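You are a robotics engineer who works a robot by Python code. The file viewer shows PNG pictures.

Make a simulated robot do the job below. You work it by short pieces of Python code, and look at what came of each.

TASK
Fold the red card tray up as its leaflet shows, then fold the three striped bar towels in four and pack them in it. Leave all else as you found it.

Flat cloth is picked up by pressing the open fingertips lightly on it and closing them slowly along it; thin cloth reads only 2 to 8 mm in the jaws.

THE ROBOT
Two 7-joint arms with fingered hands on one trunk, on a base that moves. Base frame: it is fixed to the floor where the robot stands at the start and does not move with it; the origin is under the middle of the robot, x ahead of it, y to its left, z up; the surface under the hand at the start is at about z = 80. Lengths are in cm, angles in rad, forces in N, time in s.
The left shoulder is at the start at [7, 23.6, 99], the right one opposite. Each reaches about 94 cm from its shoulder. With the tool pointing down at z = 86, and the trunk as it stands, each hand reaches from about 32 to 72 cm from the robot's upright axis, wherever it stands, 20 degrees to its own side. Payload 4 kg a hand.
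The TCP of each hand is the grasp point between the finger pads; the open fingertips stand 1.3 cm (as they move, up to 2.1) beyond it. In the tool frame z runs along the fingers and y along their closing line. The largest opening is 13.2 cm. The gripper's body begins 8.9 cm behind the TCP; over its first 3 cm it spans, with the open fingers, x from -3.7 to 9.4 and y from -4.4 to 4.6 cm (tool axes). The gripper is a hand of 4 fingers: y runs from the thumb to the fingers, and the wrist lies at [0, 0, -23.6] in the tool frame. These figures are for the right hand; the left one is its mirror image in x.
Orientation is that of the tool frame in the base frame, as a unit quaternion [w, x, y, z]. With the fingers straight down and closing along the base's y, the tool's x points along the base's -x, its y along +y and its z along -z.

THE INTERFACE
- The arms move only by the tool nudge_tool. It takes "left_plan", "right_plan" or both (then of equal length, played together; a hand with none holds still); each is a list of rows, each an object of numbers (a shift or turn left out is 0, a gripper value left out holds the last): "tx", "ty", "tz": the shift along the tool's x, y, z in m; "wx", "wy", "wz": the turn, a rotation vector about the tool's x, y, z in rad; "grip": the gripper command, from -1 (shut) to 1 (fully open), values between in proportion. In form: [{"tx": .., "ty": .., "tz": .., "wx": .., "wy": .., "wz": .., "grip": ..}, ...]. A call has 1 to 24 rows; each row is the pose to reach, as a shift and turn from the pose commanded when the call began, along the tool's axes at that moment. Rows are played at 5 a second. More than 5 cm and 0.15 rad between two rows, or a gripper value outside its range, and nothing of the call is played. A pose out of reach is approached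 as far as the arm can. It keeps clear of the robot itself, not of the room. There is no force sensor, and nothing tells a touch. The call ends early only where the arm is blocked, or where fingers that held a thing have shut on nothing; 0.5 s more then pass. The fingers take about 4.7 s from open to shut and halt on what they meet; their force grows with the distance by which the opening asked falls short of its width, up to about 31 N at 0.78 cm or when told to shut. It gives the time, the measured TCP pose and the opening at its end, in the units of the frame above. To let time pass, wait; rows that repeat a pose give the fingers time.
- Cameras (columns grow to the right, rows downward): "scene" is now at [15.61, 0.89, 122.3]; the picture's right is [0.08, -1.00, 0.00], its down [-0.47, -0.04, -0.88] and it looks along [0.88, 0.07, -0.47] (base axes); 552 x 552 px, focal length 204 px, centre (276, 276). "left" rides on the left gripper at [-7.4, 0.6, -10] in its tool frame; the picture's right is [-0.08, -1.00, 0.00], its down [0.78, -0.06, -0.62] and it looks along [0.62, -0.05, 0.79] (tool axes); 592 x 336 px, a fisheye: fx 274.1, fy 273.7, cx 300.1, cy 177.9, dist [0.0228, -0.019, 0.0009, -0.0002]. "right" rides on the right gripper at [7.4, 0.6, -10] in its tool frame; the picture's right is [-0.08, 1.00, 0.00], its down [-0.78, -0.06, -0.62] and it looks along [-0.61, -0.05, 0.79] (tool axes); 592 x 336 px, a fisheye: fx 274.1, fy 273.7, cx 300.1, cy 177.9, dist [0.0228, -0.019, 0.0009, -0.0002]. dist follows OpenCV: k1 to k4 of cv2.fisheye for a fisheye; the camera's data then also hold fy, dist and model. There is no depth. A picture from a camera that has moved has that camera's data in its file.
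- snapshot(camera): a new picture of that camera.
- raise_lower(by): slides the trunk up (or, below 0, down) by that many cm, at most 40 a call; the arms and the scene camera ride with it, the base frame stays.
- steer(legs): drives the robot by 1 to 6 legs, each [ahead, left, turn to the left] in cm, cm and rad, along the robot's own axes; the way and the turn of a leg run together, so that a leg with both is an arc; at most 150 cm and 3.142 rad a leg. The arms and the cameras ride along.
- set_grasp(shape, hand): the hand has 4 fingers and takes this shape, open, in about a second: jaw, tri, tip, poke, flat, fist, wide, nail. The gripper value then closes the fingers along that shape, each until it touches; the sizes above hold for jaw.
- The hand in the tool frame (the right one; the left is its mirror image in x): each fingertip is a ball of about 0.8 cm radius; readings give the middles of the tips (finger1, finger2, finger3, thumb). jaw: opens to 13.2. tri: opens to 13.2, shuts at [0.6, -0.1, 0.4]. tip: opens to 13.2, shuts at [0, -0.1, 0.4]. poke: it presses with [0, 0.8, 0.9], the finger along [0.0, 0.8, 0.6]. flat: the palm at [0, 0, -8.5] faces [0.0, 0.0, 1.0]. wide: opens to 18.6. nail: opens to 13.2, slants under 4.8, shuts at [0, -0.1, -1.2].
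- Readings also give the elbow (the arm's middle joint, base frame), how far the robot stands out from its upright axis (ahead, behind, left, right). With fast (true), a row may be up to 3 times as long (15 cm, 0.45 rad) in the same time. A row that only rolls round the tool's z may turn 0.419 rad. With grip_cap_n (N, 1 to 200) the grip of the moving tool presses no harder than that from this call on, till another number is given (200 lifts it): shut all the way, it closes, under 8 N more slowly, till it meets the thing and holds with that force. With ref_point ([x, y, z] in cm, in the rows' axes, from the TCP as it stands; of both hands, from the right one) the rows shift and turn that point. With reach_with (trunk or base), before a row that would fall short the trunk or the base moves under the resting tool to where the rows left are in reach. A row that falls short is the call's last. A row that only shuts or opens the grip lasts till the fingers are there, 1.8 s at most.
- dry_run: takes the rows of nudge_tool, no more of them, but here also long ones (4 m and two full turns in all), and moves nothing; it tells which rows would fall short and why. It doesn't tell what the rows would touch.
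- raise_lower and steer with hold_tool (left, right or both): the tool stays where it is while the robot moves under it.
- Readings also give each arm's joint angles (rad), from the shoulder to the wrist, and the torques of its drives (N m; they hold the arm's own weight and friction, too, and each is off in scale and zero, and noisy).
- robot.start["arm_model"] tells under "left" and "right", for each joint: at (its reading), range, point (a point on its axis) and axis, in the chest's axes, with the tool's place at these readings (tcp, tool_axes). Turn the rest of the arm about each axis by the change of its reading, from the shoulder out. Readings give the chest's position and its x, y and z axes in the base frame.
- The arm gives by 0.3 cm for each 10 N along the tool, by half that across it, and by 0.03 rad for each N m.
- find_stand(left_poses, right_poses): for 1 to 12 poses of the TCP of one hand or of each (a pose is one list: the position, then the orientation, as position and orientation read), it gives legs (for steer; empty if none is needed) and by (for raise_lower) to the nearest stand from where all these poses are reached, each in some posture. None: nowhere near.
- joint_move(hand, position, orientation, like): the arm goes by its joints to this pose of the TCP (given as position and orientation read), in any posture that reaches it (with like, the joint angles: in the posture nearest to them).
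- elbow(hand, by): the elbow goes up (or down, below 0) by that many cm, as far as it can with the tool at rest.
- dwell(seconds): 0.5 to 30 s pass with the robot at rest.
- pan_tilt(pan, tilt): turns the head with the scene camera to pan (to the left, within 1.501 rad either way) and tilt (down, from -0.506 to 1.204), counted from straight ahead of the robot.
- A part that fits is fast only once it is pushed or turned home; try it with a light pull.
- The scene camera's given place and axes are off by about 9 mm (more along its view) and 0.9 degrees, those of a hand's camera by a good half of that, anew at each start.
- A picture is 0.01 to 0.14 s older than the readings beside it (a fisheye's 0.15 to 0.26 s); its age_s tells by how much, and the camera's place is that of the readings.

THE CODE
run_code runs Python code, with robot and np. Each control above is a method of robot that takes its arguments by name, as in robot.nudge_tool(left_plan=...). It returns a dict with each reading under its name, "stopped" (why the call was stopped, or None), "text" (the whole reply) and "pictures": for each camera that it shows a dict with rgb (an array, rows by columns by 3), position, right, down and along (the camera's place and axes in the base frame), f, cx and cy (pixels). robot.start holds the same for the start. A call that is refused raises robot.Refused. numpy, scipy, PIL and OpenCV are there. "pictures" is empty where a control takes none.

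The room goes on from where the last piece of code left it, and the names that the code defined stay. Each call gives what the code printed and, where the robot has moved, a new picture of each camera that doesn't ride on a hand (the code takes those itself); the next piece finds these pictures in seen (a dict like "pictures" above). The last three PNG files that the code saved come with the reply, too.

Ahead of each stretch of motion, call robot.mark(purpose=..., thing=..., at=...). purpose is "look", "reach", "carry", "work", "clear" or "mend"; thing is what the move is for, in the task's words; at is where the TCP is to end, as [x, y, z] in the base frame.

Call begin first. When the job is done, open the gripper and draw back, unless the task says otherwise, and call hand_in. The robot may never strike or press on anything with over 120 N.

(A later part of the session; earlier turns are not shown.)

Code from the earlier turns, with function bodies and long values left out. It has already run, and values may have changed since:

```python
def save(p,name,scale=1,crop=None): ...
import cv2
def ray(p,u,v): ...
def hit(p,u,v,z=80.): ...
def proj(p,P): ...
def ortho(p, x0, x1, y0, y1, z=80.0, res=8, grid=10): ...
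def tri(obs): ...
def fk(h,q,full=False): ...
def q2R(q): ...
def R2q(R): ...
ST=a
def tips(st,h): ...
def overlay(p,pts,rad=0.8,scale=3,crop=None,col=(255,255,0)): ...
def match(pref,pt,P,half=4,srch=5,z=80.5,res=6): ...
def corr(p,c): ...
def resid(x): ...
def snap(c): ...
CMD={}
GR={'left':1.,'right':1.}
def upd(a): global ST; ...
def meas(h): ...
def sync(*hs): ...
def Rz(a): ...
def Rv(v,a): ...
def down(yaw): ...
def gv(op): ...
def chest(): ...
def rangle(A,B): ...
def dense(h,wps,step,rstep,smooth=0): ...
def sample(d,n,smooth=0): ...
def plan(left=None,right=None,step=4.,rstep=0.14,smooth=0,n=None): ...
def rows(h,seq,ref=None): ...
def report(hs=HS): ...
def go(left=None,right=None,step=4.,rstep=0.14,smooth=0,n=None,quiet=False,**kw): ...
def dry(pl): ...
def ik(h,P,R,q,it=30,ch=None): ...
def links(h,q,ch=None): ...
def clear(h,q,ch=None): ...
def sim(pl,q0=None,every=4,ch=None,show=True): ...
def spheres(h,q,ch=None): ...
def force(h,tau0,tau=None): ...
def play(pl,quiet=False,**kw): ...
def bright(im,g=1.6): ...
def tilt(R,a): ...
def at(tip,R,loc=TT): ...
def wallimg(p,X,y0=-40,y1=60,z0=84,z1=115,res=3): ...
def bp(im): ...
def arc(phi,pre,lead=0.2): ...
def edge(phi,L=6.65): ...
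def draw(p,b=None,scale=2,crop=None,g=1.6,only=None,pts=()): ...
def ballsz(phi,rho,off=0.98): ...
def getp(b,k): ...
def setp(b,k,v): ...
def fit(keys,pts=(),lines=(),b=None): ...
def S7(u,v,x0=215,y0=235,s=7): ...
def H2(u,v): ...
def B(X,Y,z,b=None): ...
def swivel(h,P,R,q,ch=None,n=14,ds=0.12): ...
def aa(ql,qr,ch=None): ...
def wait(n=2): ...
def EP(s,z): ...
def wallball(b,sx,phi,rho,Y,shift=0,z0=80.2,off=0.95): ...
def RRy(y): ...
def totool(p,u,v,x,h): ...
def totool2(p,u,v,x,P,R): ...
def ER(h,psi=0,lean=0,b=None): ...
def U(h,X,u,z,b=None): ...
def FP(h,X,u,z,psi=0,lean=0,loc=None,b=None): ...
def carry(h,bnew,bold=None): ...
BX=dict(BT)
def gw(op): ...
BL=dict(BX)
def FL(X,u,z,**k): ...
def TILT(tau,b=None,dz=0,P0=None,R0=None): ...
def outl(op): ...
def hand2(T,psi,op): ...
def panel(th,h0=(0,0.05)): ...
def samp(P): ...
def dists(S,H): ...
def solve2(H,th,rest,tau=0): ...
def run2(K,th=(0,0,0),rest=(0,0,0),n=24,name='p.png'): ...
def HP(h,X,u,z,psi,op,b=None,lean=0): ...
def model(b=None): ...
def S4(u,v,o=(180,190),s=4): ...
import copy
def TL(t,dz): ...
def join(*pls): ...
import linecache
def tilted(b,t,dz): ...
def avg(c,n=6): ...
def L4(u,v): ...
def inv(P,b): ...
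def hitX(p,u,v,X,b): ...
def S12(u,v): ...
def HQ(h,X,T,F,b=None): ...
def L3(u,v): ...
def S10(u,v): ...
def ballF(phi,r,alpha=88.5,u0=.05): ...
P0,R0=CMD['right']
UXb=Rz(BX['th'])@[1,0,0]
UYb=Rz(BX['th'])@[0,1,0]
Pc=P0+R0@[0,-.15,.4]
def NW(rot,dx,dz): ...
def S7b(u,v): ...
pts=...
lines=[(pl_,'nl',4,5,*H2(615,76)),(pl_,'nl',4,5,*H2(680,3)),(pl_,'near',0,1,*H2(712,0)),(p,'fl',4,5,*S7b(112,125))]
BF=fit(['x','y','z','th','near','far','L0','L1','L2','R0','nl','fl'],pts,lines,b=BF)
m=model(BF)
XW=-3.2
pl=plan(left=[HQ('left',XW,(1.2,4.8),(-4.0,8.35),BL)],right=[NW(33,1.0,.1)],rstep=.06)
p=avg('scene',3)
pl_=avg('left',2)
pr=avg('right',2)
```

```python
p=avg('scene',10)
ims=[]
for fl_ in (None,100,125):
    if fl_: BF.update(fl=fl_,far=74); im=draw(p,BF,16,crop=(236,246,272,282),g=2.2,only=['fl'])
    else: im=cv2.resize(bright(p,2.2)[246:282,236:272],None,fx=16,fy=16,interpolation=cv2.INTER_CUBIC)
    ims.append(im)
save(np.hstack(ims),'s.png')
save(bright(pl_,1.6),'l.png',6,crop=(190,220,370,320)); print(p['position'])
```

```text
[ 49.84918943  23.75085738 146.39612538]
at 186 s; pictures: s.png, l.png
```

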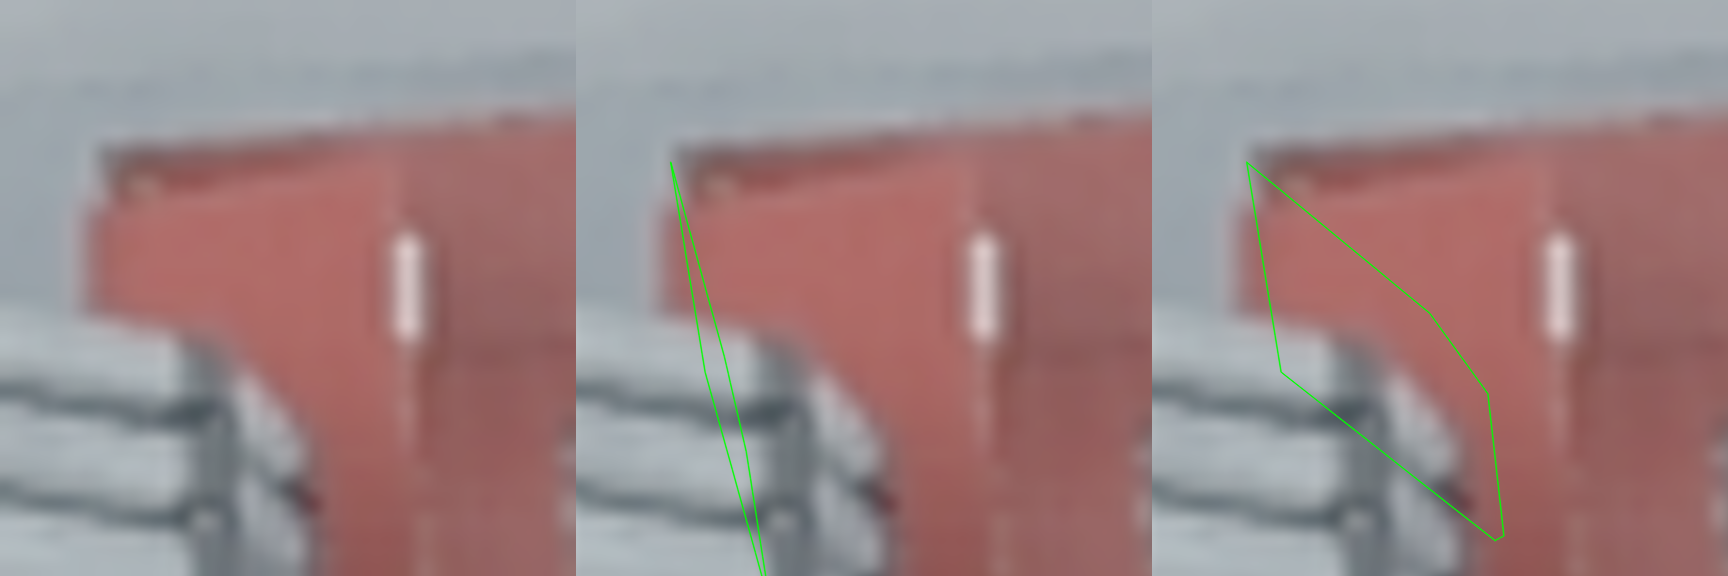

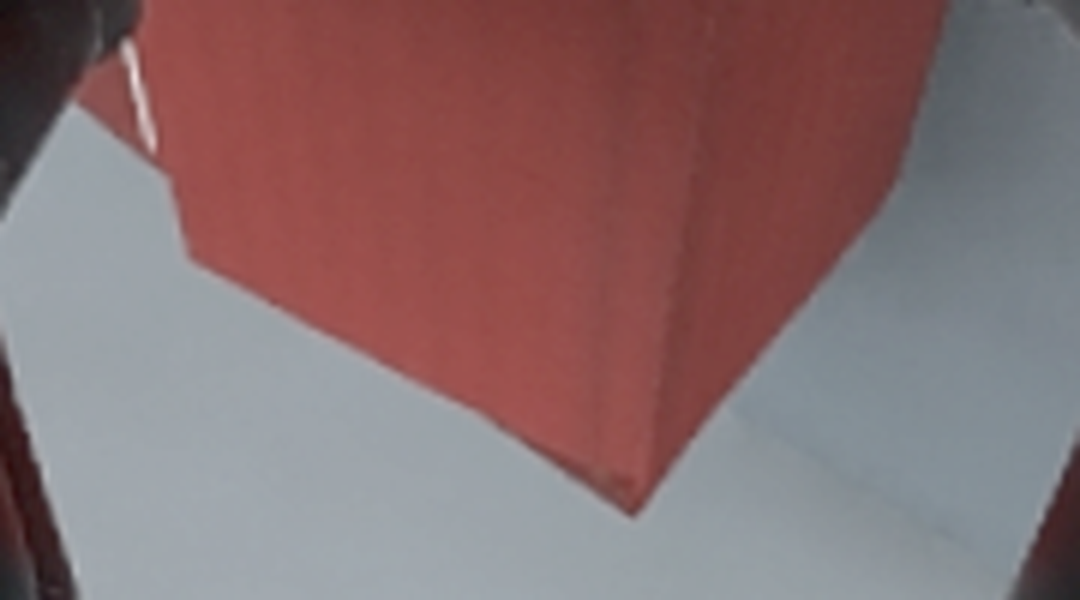

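```python
W=[HQ('left',XW,(1.15,zt),ballF(ph,r,88),BL) for ph,r,zt in ((185,3.7,4.6),(200,3.7,4.4),(215,3.7,4.2))]
go(left=W,step=.7,rstep=0.06)
p=avg('scene',6); pl_=avg('left',2); pr=avg('right',2)
print([(inv(t,BL)-[0,14.25,80.1]).round(2) for t in tips(ST,'left')],ballF(215,3.7,88))
BF.update(L=[89,64,60],nl=92,fl=100,near=90,far=82)
save(bright(p,2.0),'s.png',7,crop=(230,240,380,325)); save(draw(pl_,BF,2,only=['L','far']),'l.png'); save(bright(p,2.2),'r.png',16,crop=(236,246,272,292))
```

```text
left t 187.9 P [85.97 26.94 86.57] err [-0.02 -0.11  0.99] [-0.028 -0.003 -0.002] open 4.18 
   q [1.576, 0.625, -1.89, 1.885, -0.923, 0.019, 1.237] tau [10.67, -0.26, 1.98, -2.72, -1.12, -1.58, 0.01] 
   elbow [77.49, 63.4, 124.68] tips [[-2.28, 3.0, 0.5], [0.02, 3.05, 0.56], [2.28, 2.96, 0.47], [0.0, -2.67, 0.31]]
[array([-5.5 , -4.41,  7.05]), array([-3.2 , -4.48,  7.03]), array([-0.94, -4.37,  7.09]), array([-3.2 ,  0.96,  5.23])] [-3.98975232  5.8835158 ]
at 188 s; pictures: scene, s.png, l.png, r.png
```

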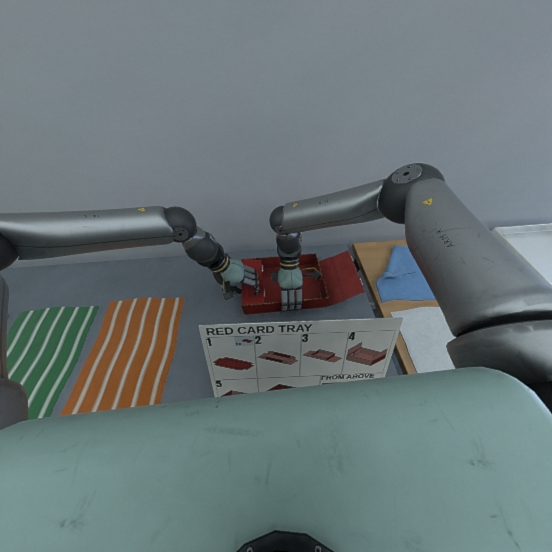

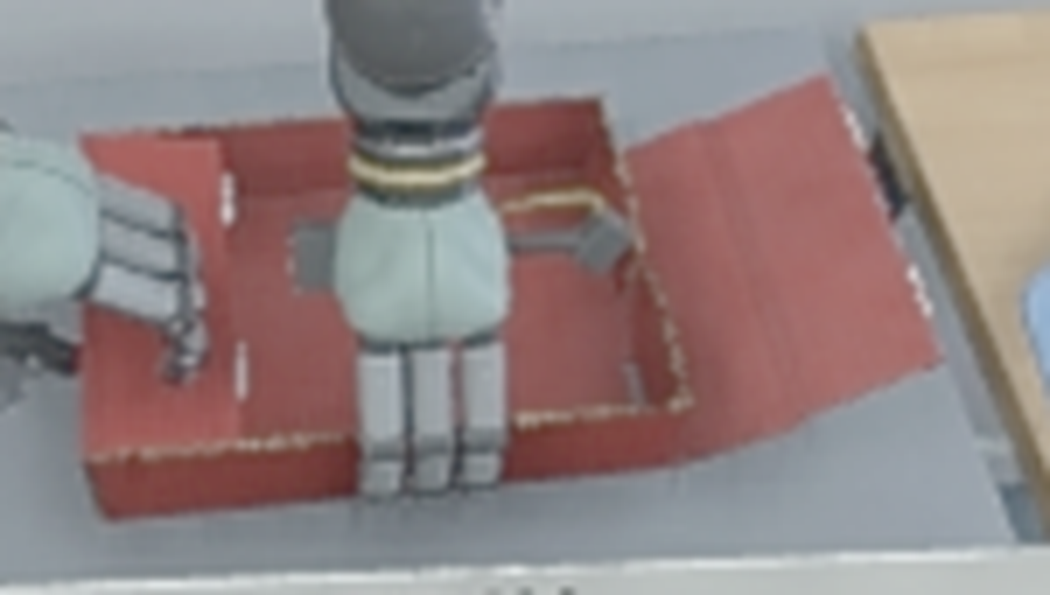

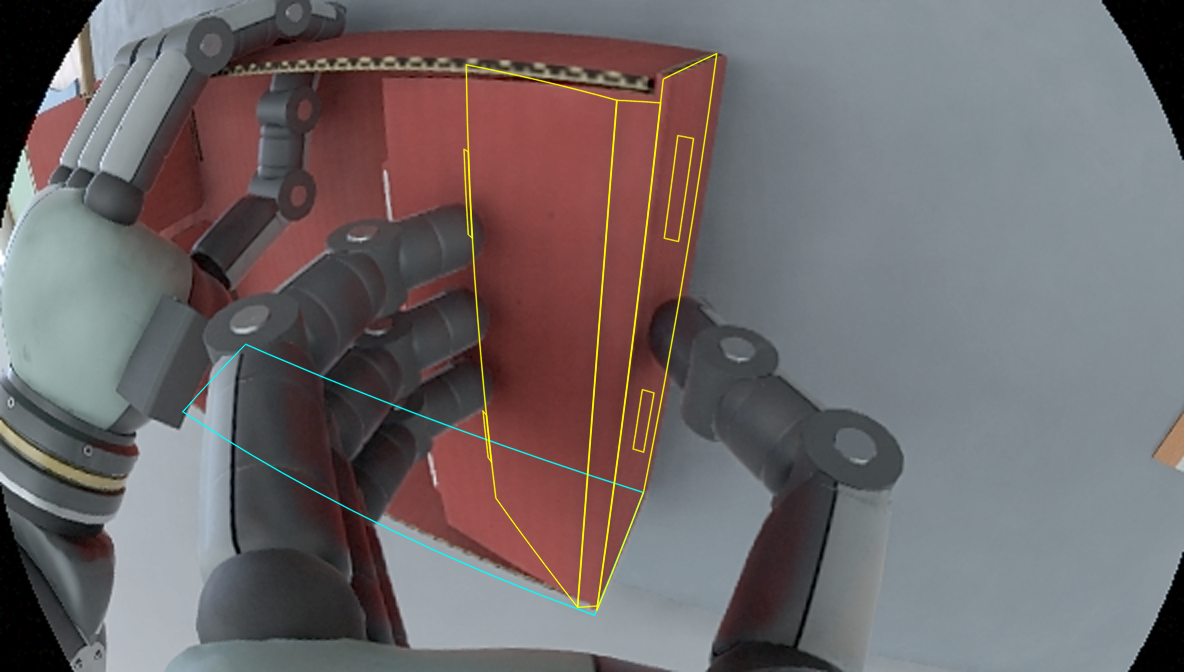

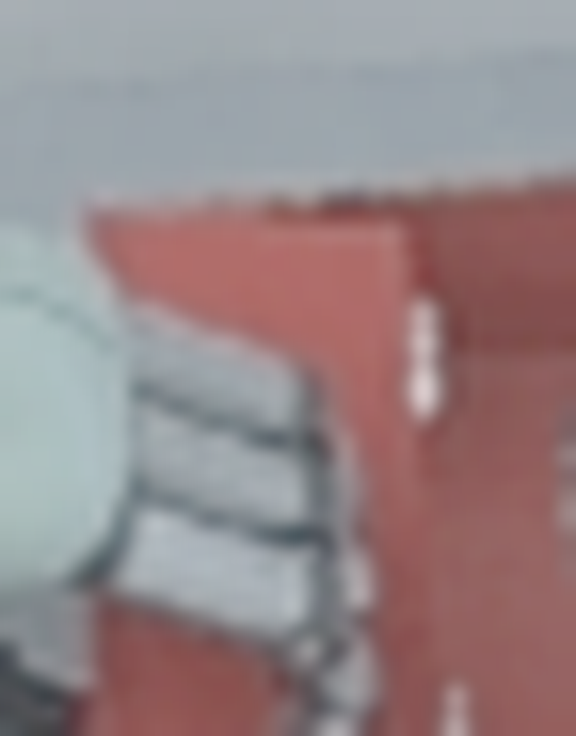

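```python
print(ballF(187,3.85,88))
go(left=[HQ('left',XW,(1.15,4.7),ballF(187,3.85,88),BL)],step=.7,rstep=0.06,n=3)
p=avg('scene',8); pl_=avg('left',2)
print([(inv(t,BL)-[0,14.25,80.1]).round(2) for t in tips(ST,'left')])
BF.update(L=[89,52,46],nl=92,fl=100,near=90,far=82)
save(bright(p,2.0),'s.png',7,crop=(230,240,380,325)); save(draw(pl_,BF,2,only=['L','far']),'l.png'); save(bright(p,2.2),'r.png',16,crop=(236,246,272,292))
```

```text
[-4.23783888  7.8600212 ]
left t 189.2 P [85.98 27.1  86.81] err [-0.01  0.07  0.02] [0.001 0.001 0.001] open 4.64 
   q [1.52, 0.761, -1.885, 1.909, -0.756, 0.086, 1.122] tau [15.92, 0.38, 9.72, -0.13, 1.19, 0.22, -0.08] 
   elbow [75.01, 67.5, 123.1] tips [[-2.33, 3.15, 0.54], [0.02, 3.12, 0.58], [2.28, 2.96, 0.47], [0.0, -3.28, 0.36]]
[array([-5.54, -4.24,  7.89]), array([-3.19, -4.23,  7.84]), array([-0.93, -4.04,  7.85]), array([-3.22,  1.35,  4.7 ])]
at 189 s; pictures: scene, s.png, l.png, r.png
```

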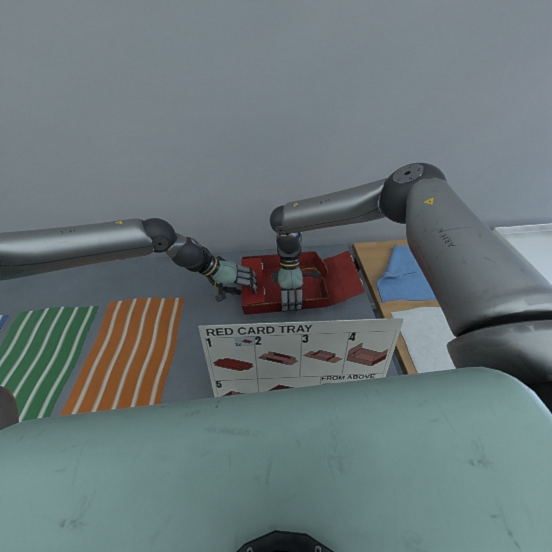

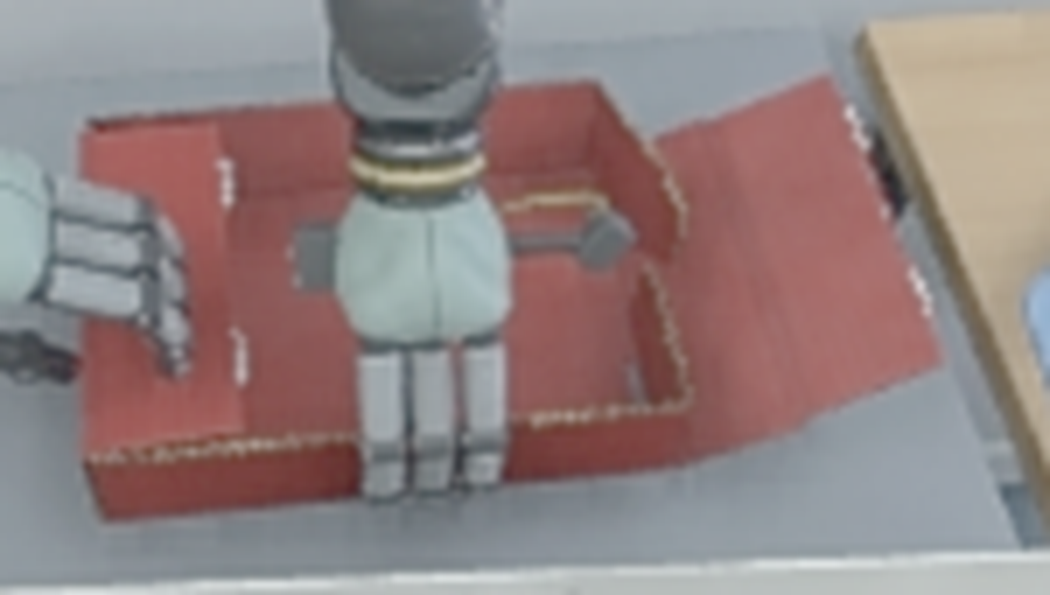

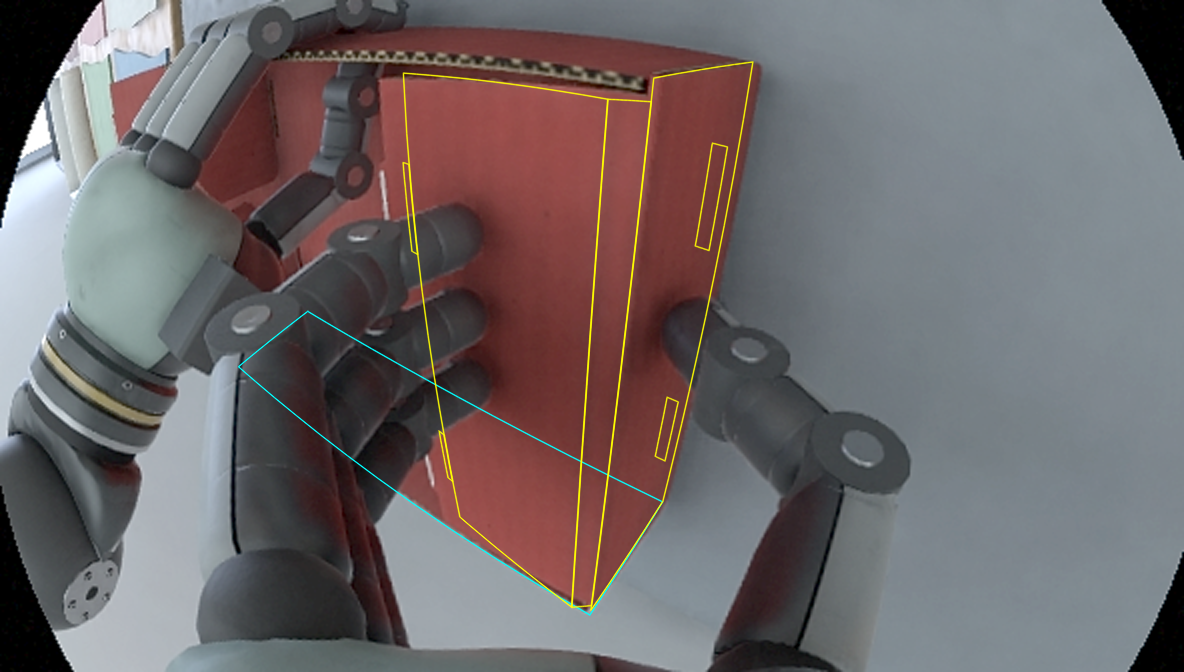

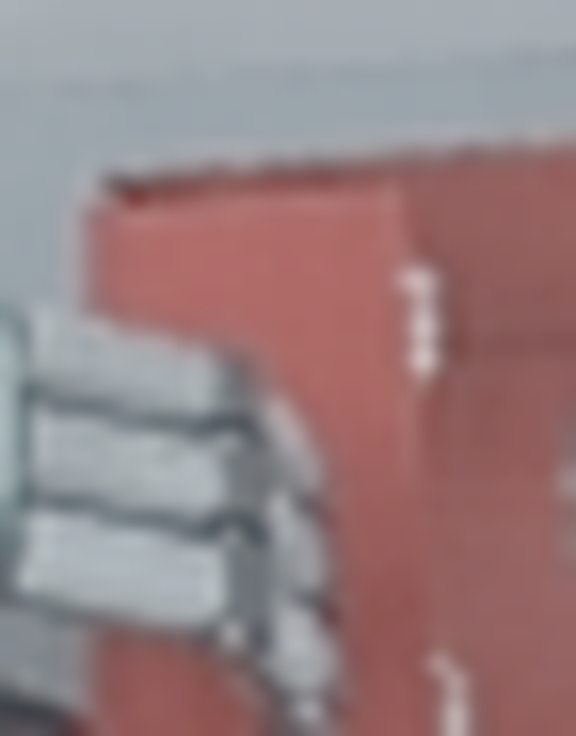

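```python
W=[HQ('left',XW,(1.15,zt),ballF(ph,r,88),BL) for ph,r,zt in ((197,3.85,4.5),(207,3.8,4.3))]
go(left=W,step=.7,rstep=0.06)
p=avg('scene',6); pl_=avg('left',2)
print([(inv(t,BL)-[0,14.25,80.1]).round(2) for t in tips(ST,'left')],ballF(207,3.8,88))
BF.update(L=[89,62,56],far=85)
save(bright(p,2.0),'s.png',7,crop=(230,240,380,325)); save(draw(pl_,BF,2,only=['L','far']),'l.png')
```

```text
left t 190.2 P [85.99 27.02 86.38] err [0.01 0.05 0.5 ] [-0.01   0.001  0.001] open 3.96 
   q [1.566, 0.654, -1.895, 1.89, -0.883, 0.031, 1.213] tau [14.2, -1.03, 6.28, -0.95, 0.47, -0.18, 0.04] 
   elbow [77.01, 64.29, 124.41] tips [[-2.28, 2.8, 0.49], [-0.01, 2.8, 0.54], [2.27, 2.75, 0.49], [0.02, -2.7, 0.31]]
[array([-5.48, -4.12,  6.92]), array([-3.21, -4.14,  6.88]), array([-0.93, -4.07,  6.9 ]), array([-3.18,  1.02,  4.94])] [-4.20276737  6.39695915]
at 190 s; pictures: scene, s.png, l.png
```

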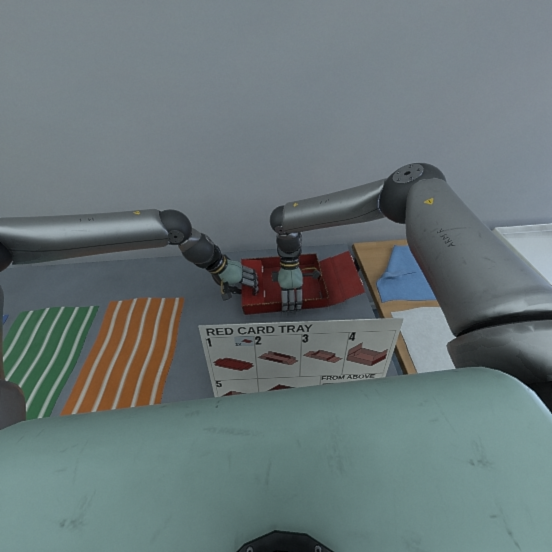

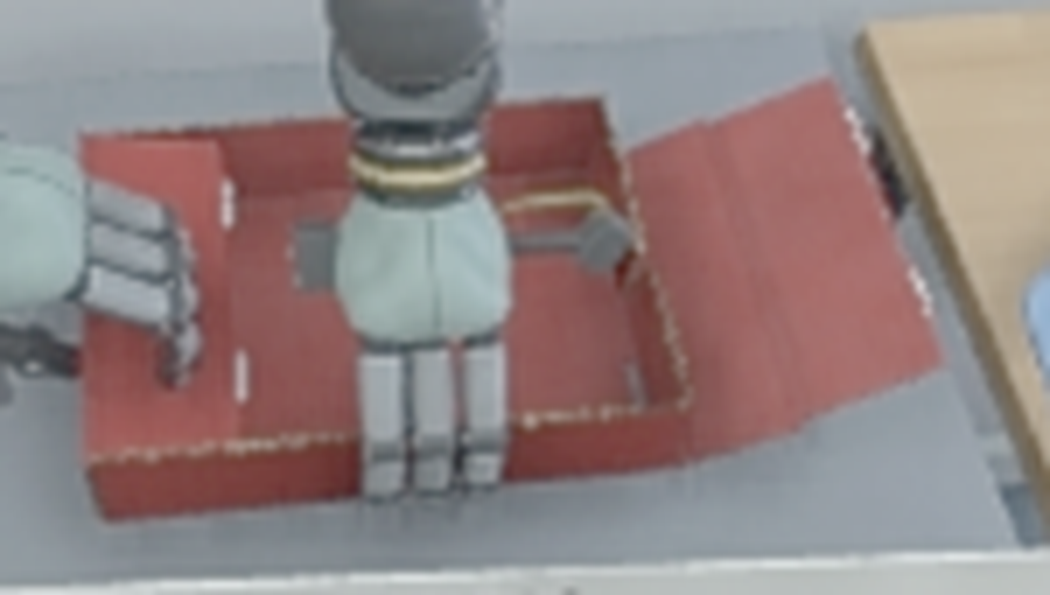

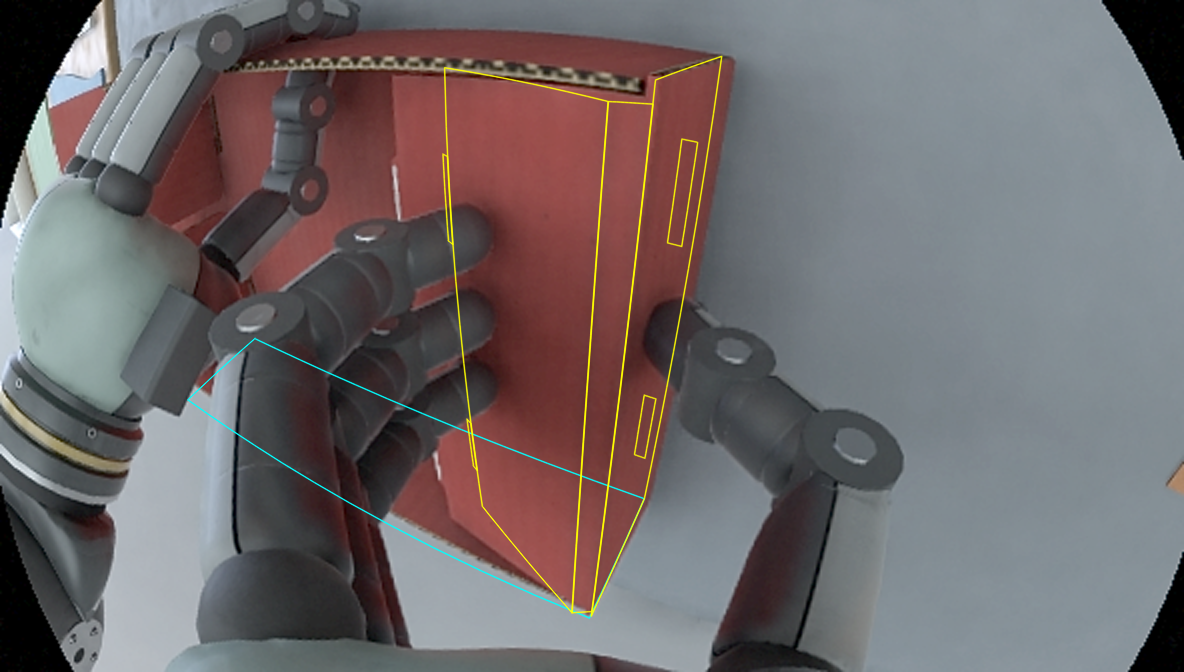

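```python
robot.mark(purpose='mend',thing='far left ear caught under the inner wall of the red card tray',at=HQ('left',XW,(1.15,4.2),ballF(215,3.7,88),BL)[0].tolist())
def rel(h,b=None): 
    b=b or BL; s=1 if h=='left' else -1
    return np.array([inv(t,b)*[1,s,1]-[0,14.25,80.1] for t in tips(ST,h)]).round(2).tolist()
W=[HQ('left',XW,(1.15,zt),ballF(ph,r,88),BL) for ph,r,zt in ((192,3.75,4.6),(184,3.75,4.7),(184,3.75,4.7),(192,3.75,4.6),(203,3.75,4.4),(213,3.75,4.25))]
play({'left':[w for w in W]})
p=avg('scene',4); pl_=avg('left',2)
print(rel('left'),ballF(213,3.75,88))
save(bright(p,2.0),'s.png',7,crop=(230,240,380,325)); save(draw(pl_,BF,2,only=['L','far']),'l.png')
```

```text
left t 191.8 P [85.98 26.96 86.01] err [-0.01 -0.05  0.35] [-0.008 -0.002  0.001] open 3.95 
   q [1.581, 0.609, -1.909, 1.881, -0.92, 0.012, 1.251] tau [15.79, -0.05, 7.78, -0.32, 0.5, -0.12, -0.08] 
   elbow [77.7, 62.9, 124.9] tips [[-2.28, 2.8, 0.49], [-0.01, 2.8, 0.54], [2.27, 2.75, 0.49], [0.02, -2.7, 0.31]]
[[-5.48, -4.21, 6.4], [-3.21, -4.22, 6.36], [-0.93, -4.16, 6.39], [-3.18, 1.03, 4.7]] [-4.06964472  5.99410667]
at 192 s; pictures: scene, s.png, l.png
```

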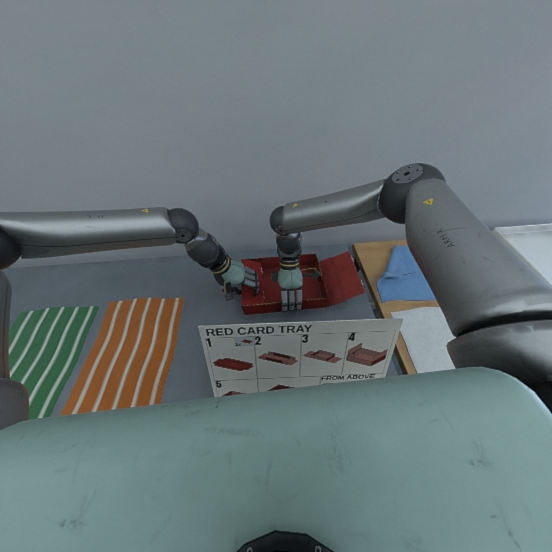

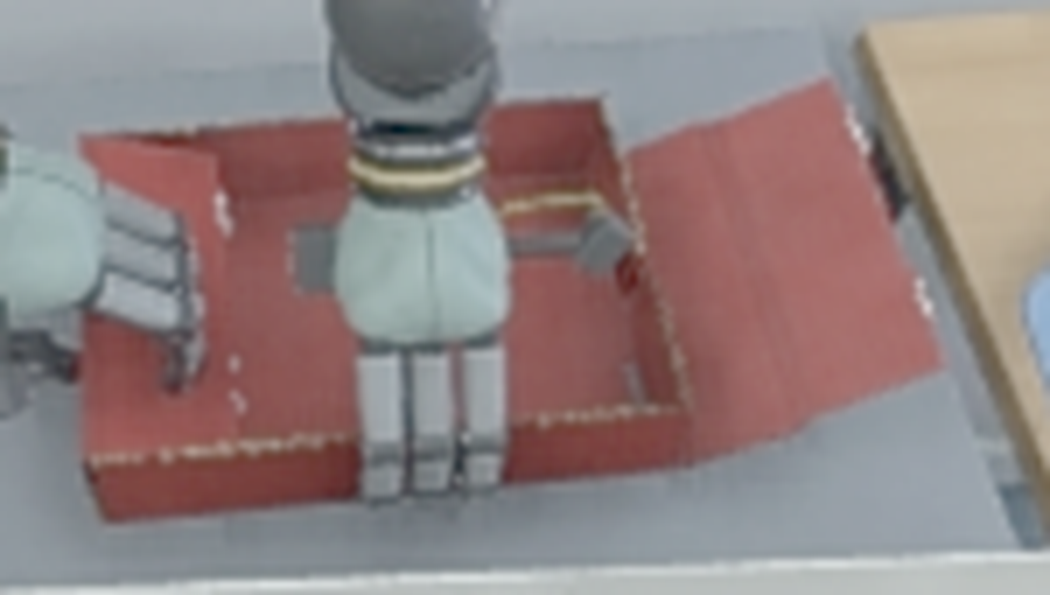

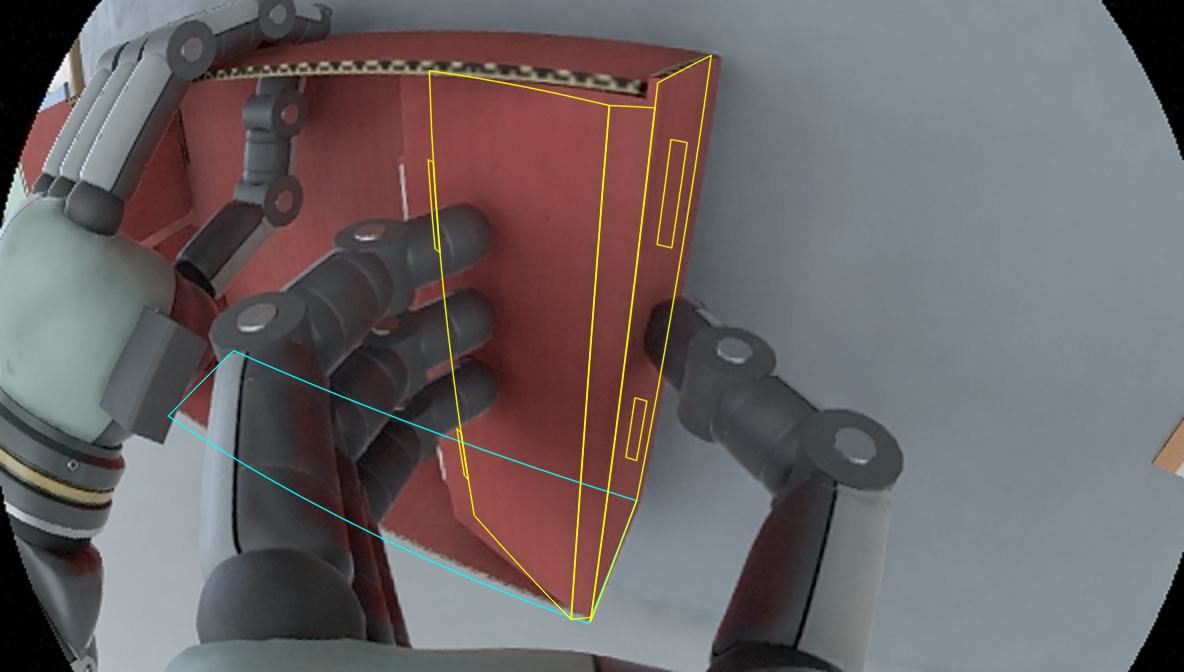

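```python
W=[HQ('left',XW,(1.15,zt),ballF(ph,r,88),BL) for ph,r,zt in ((199,3.8,4.45),(188,3.8,4.6),(188,3.8,4.6),(199,3.8,4.45),(209,3.8,4.3),(218,3.8,4.15),(227,3.8,4.0))]
play({'left':[w for w in W]})
p=avg('scene',4); pl_=avg('left',2)
print(rel('left'),ballF(227,3.8,88))
BF.update(L=[89,70,65],far=86)
save(bright(p,2.0),'s.png',7,crop=(230,240,380,325)); save(draw(pl_,BF,2,only=['L','far']),'l.png')
```

```text
left t 193.9 P [85.97 26.99 85.29] err [-0.02 -0.12  0.23] [-0.009  0.    -0.   ] open 4.06 
   q [1.609, 0.511, -1.93, 1.847, -1.009, -0.005, 1.318] tau [16.44, 0.24, 7.14, -1.08, -0.12, -0.29, -0.05] 
   elbow [79.01, 59.79, 125.6] tips [[-2.38, 2.9, 0.52], [0.02, 2.92, 0.48], [2.21, 2.93, 0.5], [0.04, -2.59, 0.2]]
[[-5.6, -4.32, 5.35], [-3.2, -4.33, 5.4], [-1.01, -4.35, 5.38], [-3.17, 1.1, 4.4]] [-3.73642186  5.02072829]
at 194 s; pictures: scene, s.png, l.png
```

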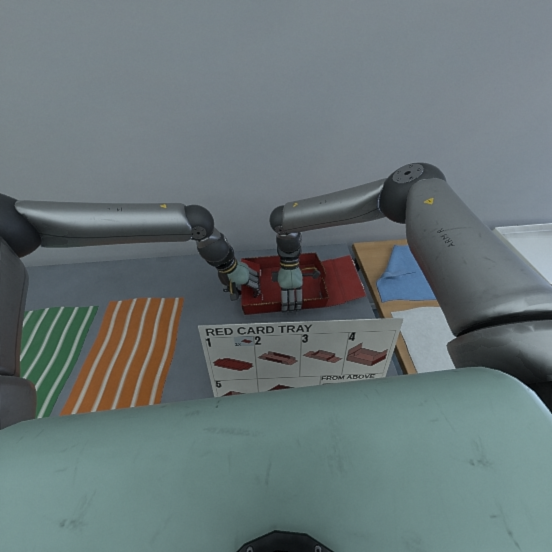

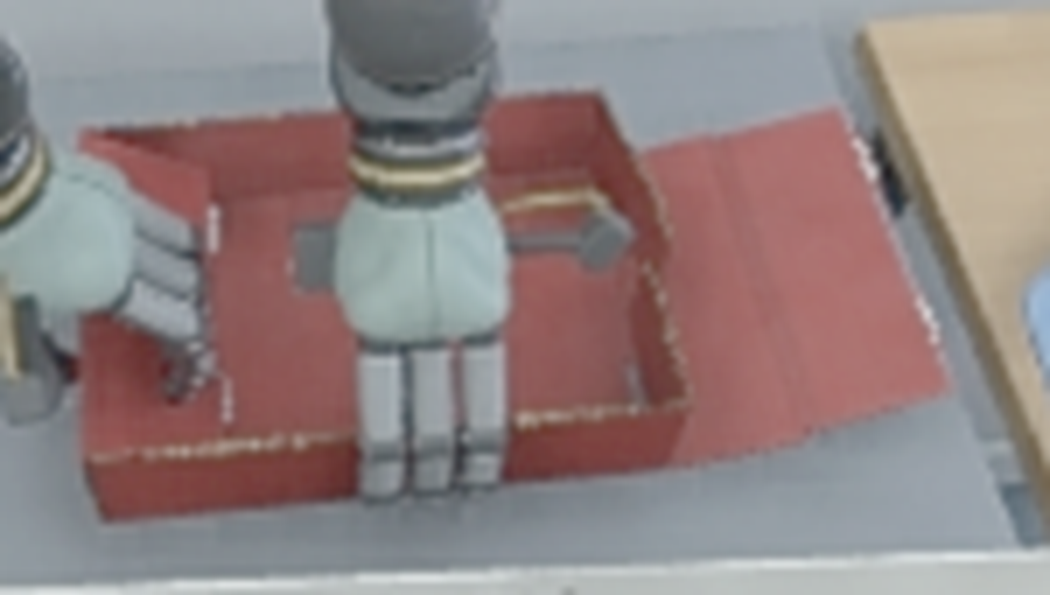

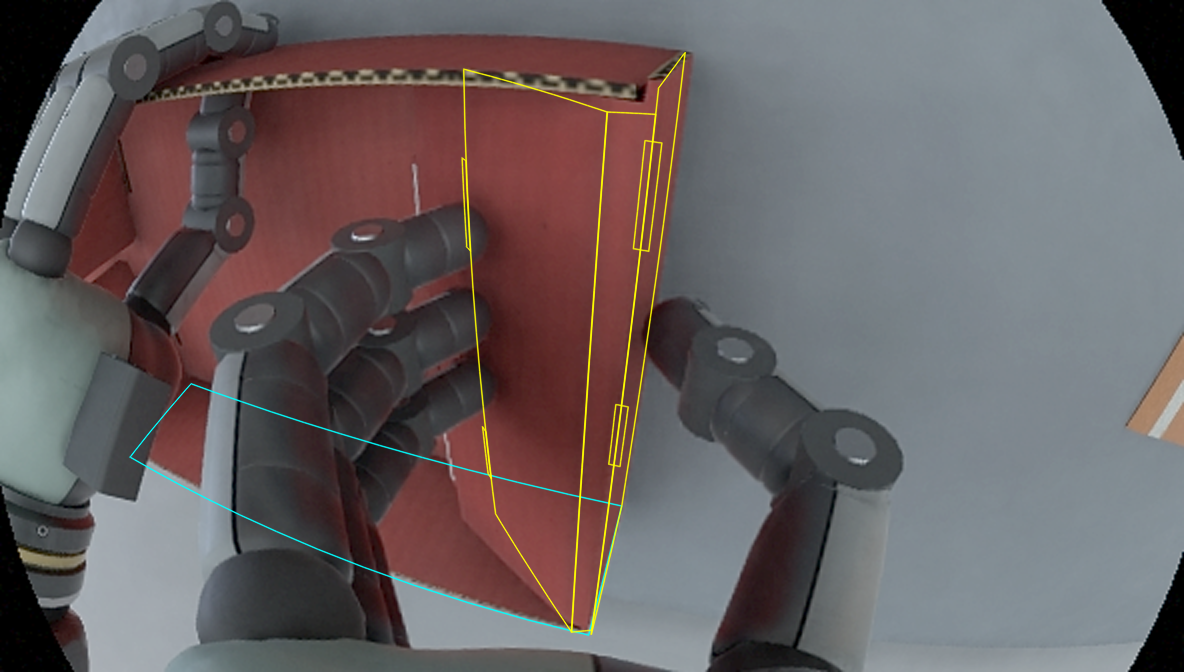

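```python
print(ST['text']); print(GR,(GR['left']+1)*6.6)
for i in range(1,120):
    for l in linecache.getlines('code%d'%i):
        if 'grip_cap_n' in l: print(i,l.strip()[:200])
```

```text
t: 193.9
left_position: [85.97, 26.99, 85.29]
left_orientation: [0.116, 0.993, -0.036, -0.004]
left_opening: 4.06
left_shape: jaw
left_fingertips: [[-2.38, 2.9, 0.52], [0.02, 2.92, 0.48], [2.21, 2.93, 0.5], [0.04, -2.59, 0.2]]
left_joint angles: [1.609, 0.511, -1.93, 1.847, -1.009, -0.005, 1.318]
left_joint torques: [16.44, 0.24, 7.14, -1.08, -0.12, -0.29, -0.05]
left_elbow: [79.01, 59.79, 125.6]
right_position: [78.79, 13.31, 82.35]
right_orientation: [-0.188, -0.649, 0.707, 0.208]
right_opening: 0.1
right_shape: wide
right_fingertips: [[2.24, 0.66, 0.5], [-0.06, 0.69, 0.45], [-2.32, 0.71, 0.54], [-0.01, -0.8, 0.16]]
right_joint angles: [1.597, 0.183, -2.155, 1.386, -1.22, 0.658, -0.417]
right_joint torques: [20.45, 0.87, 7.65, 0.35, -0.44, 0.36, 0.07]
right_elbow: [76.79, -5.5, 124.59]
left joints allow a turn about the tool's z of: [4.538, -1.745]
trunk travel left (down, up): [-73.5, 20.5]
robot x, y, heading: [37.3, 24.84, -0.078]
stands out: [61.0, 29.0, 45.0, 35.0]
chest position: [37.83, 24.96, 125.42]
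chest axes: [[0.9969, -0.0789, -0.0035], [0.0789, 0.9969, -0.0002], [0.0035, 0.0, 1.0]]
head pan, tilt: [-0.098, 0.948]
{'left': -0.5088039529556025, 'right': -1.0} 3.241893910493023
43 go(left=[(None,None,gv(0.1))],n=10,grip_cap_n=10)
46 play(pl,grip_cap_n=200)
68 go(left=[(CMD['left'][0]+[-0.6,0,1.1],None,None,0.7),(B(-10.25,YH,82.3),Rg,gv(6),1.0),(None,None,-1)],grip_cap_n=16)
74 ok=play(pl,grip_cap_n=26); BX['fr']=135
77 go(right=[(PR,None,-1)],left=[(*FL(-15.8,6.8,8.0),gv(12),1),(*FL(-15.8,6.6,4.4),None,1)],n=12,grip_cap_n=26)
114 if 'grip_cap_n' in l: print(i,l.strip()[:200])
at 194 s; pictures: none, as the robot has not moved
```

```python
pr=avg('right',4)
ims=[]
BR_=copy.deepcopy(BF); BR_.update(z=80.15,near=91,nl=90,x=88.45,y=14.4)
ims.append(cv2.resize(bright(pr,2.2)[270:336,200:400],None,fx=5,fy=5,interpolation=cv2.INTER_CUBIC))
for g_ in (90,105):
    BR_['nl']=g_; ims.append(draw(pr,BR_,5,crop=(200,270,400,336),g=2.2,only=['nl','Ls','base']))
save(np.vstack(ims),'r.png')
save(bright(pl_,1.8),'l.png',10,crop=(280,15,360,75))
```

```text
at 194 s; pictures: r.png, l.png
```

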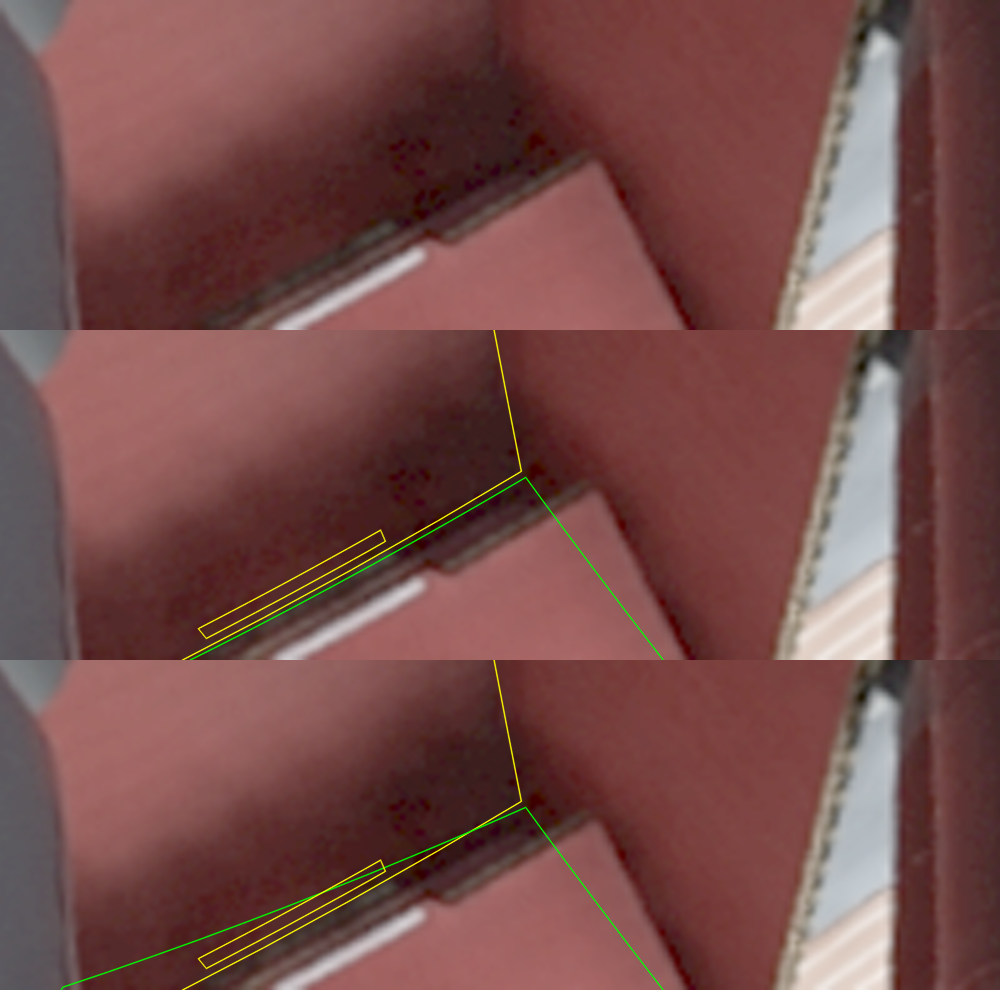

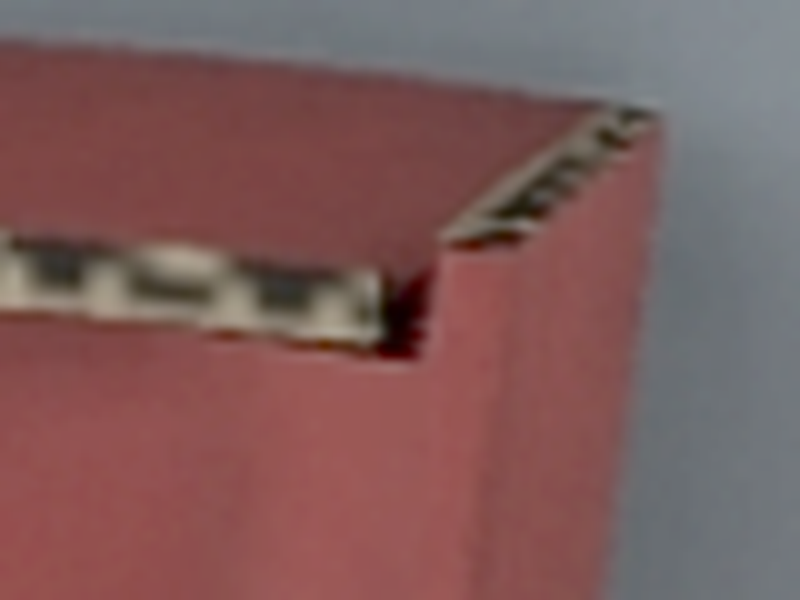

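```python
robot.mark(purpose='work',thing='left inner wall of the red card tray',at=HQ('left',XW,(1.05,3.6),ballF(270,3.7,89),BL)[0].tolist())
W=[HQ('left',XW,(1.1,zt),ballF(ph,r,88),BL) for ph,r,zt in ((235,3.85,3.9),(248,3.85,3.75))]
go(left=W,right=[NW(29,.93,.08)],step=.5,rstep=.05,grip_cap_n=26)
p=avg('scene',4); pl_=avg('left',2)
print(rel('left'),ballF(248,3.85,88),(GR['left']+1)*6.6)
BF.update(L=[89,80,77],far=86)
save(bright(p,2.0),'s.png',7,crop=(230,240,380,325)); save(draw(pl_,BF,2,only=['L','far']),'l.png')
```

```text
left t 195.1 P [86.01 27.2  84.56] err [-0.01 -0.24  0.25] [-0.006 -0.001 -0.   ] open 4.02 
   q [1.635, 0.344, -1.96, 1.766, -1.162, -0.009, 1.415] tau [17.84, 0.77, 6.28, -1.22, -0.74, 0.25, -0.06] 
   elbow [80.5, 54.19, 126.41] tips [[-2.38, 2.9, 0.52], [0.02, 2.92, 0.48], [2.29, 2.83, 0.53], [0.04, -2.59, 0.2]]
right t 195.1 P [78.73 13.32 82.36] err [0.02 0.03 0.06] [ 0.008 -0.007 -0.003] open 0.07 
   q [1.609, 0.229, -2.122, 1.482, -1.19, 0.557, -0.349] tau [19.8, 1.26, 7.33, 0.57, -0.53, 0.02, 0.09] 
   elbow [76.5, -7.11, 125.1] tips [[2.24, 0.66, 0.5], [-0.05, 0.61, 0.51], [-2.36, 0.72, 0.38], [0.04, -0.96, 0.3]]
[[-5.57, -4.08, 4.04], [-3.17, -4.1, 4.09], [-0.9, -4.01, 4.04], [-3.15, 1.42, 4.17]] [-2.81651657  3.79837494] 2.1668153153522534
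at 198 s; pictures: scene, s.png, l.png
```

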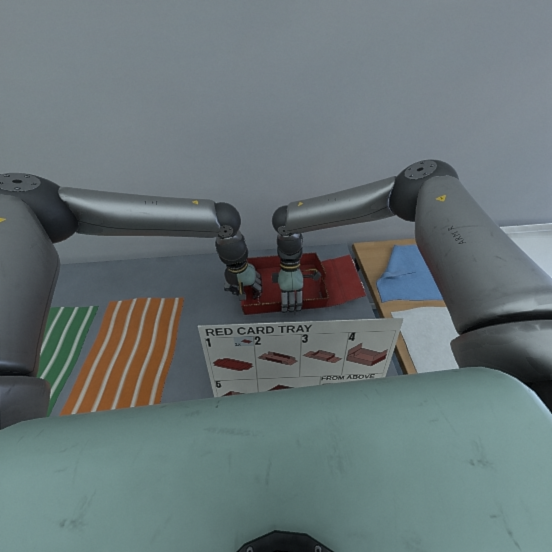

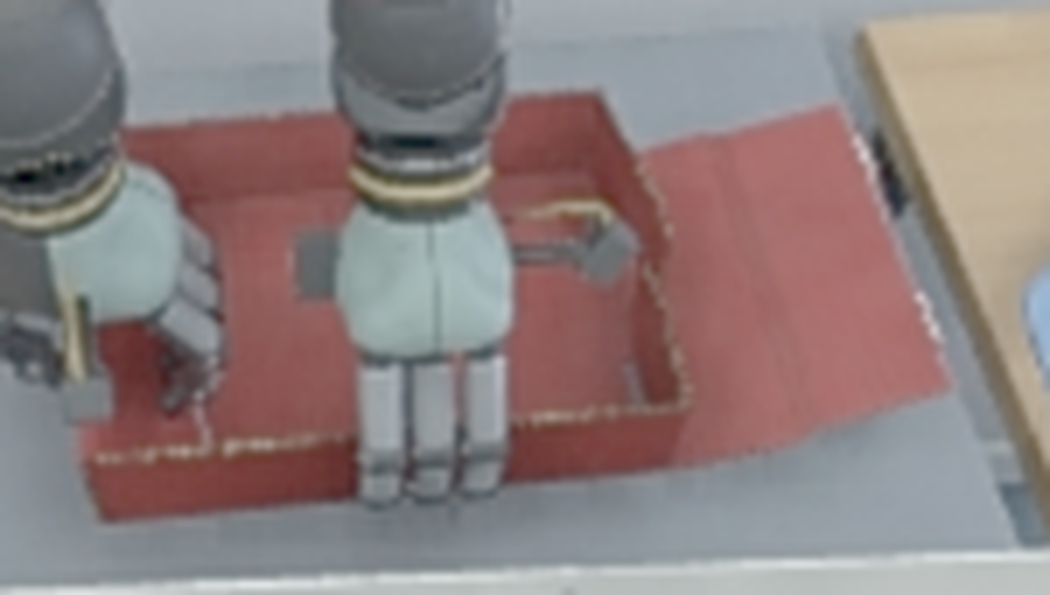

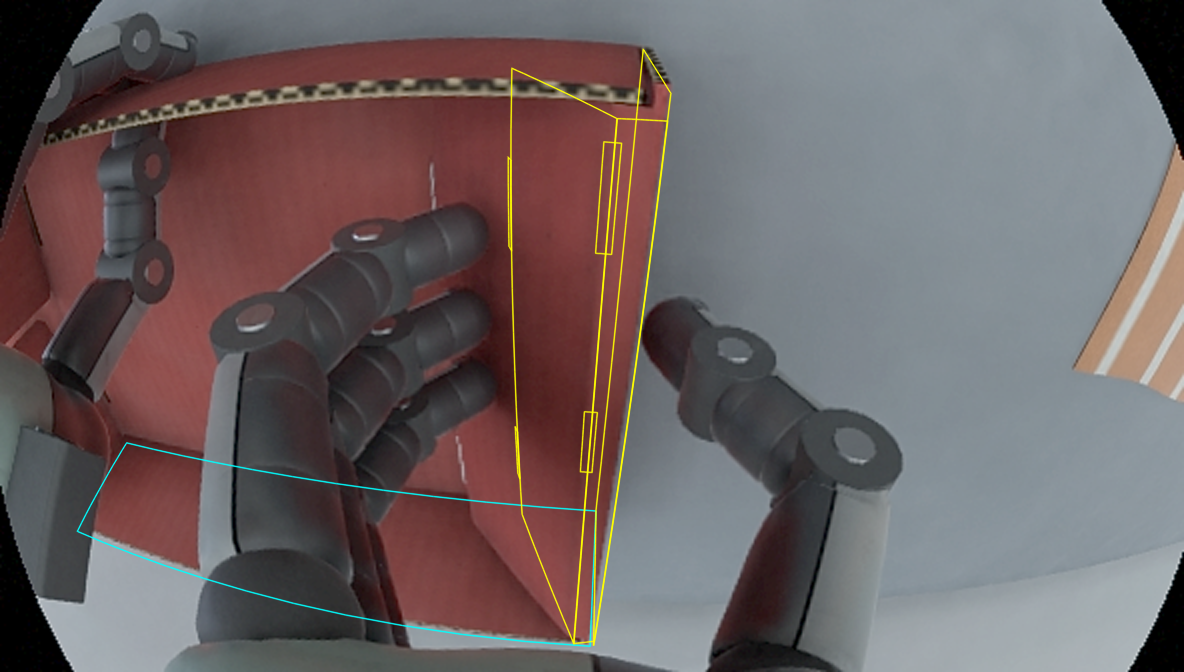

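```python
a=robot.snapshot(camera='left'); print(a['text'])
pl_=snap('left'); save(draw(pl_,BF,2,only=['L','far']),'l.png')
```

```text
taken
at 200 s; pictures: l.png
```

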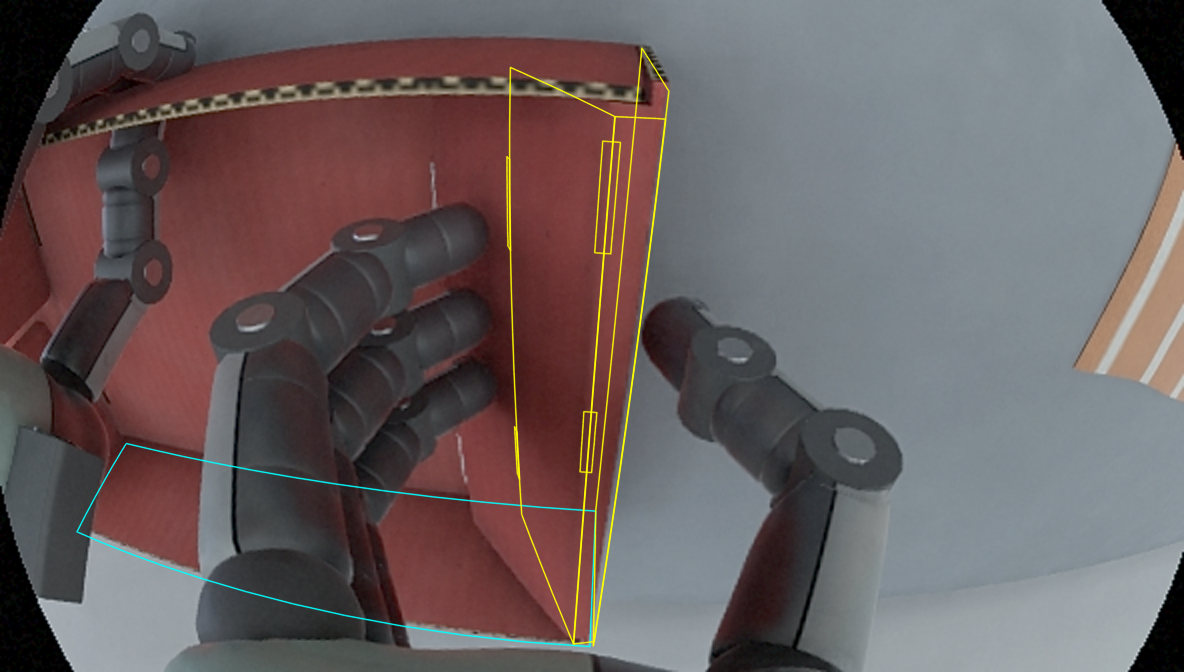

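```python
Pq,Rq=CMD['left']
play({'left':[(Pq,Rq,gv(4.5))]*2+[(Pq+Rq@[0,-.05*i,.04*i],Rq,gv(2.0)) for i in range(1,7)]},grip_cap_n=26)
print(rel('left'))
pl_=snap('left'); save(draw(pl_,BF,2,only=['L','far']),'l.png')
```

```text
left t 205.5 P [85.99 27.44 84.14] err [-0.05 -0.29  0.08] [-0.004  0.001 -0.002] open 3.41 
   q [1.628, 0.346, -1.965, 1.763, -1.159, -0.014, 1.408] tau [18.19, 1.34, 6.96, -1.81, -0.88, -0.19, -0.06] 
   elbow [80.5, 54.2, 126.21] tips [[-2.28, 2.71, 0.49], [0.01, 2.65, 0.48], [2.32, 2.75, 0.43], [-0.01, -2.25, 0.27]]
[[-5.51, -3.65, 3.64], [-3.22, -3.59, 3.65], [-0.91, -3.7, 3.7], [-3.23, 1.31, 3.69]]
at 206 s; pictures: scene, l.png
```

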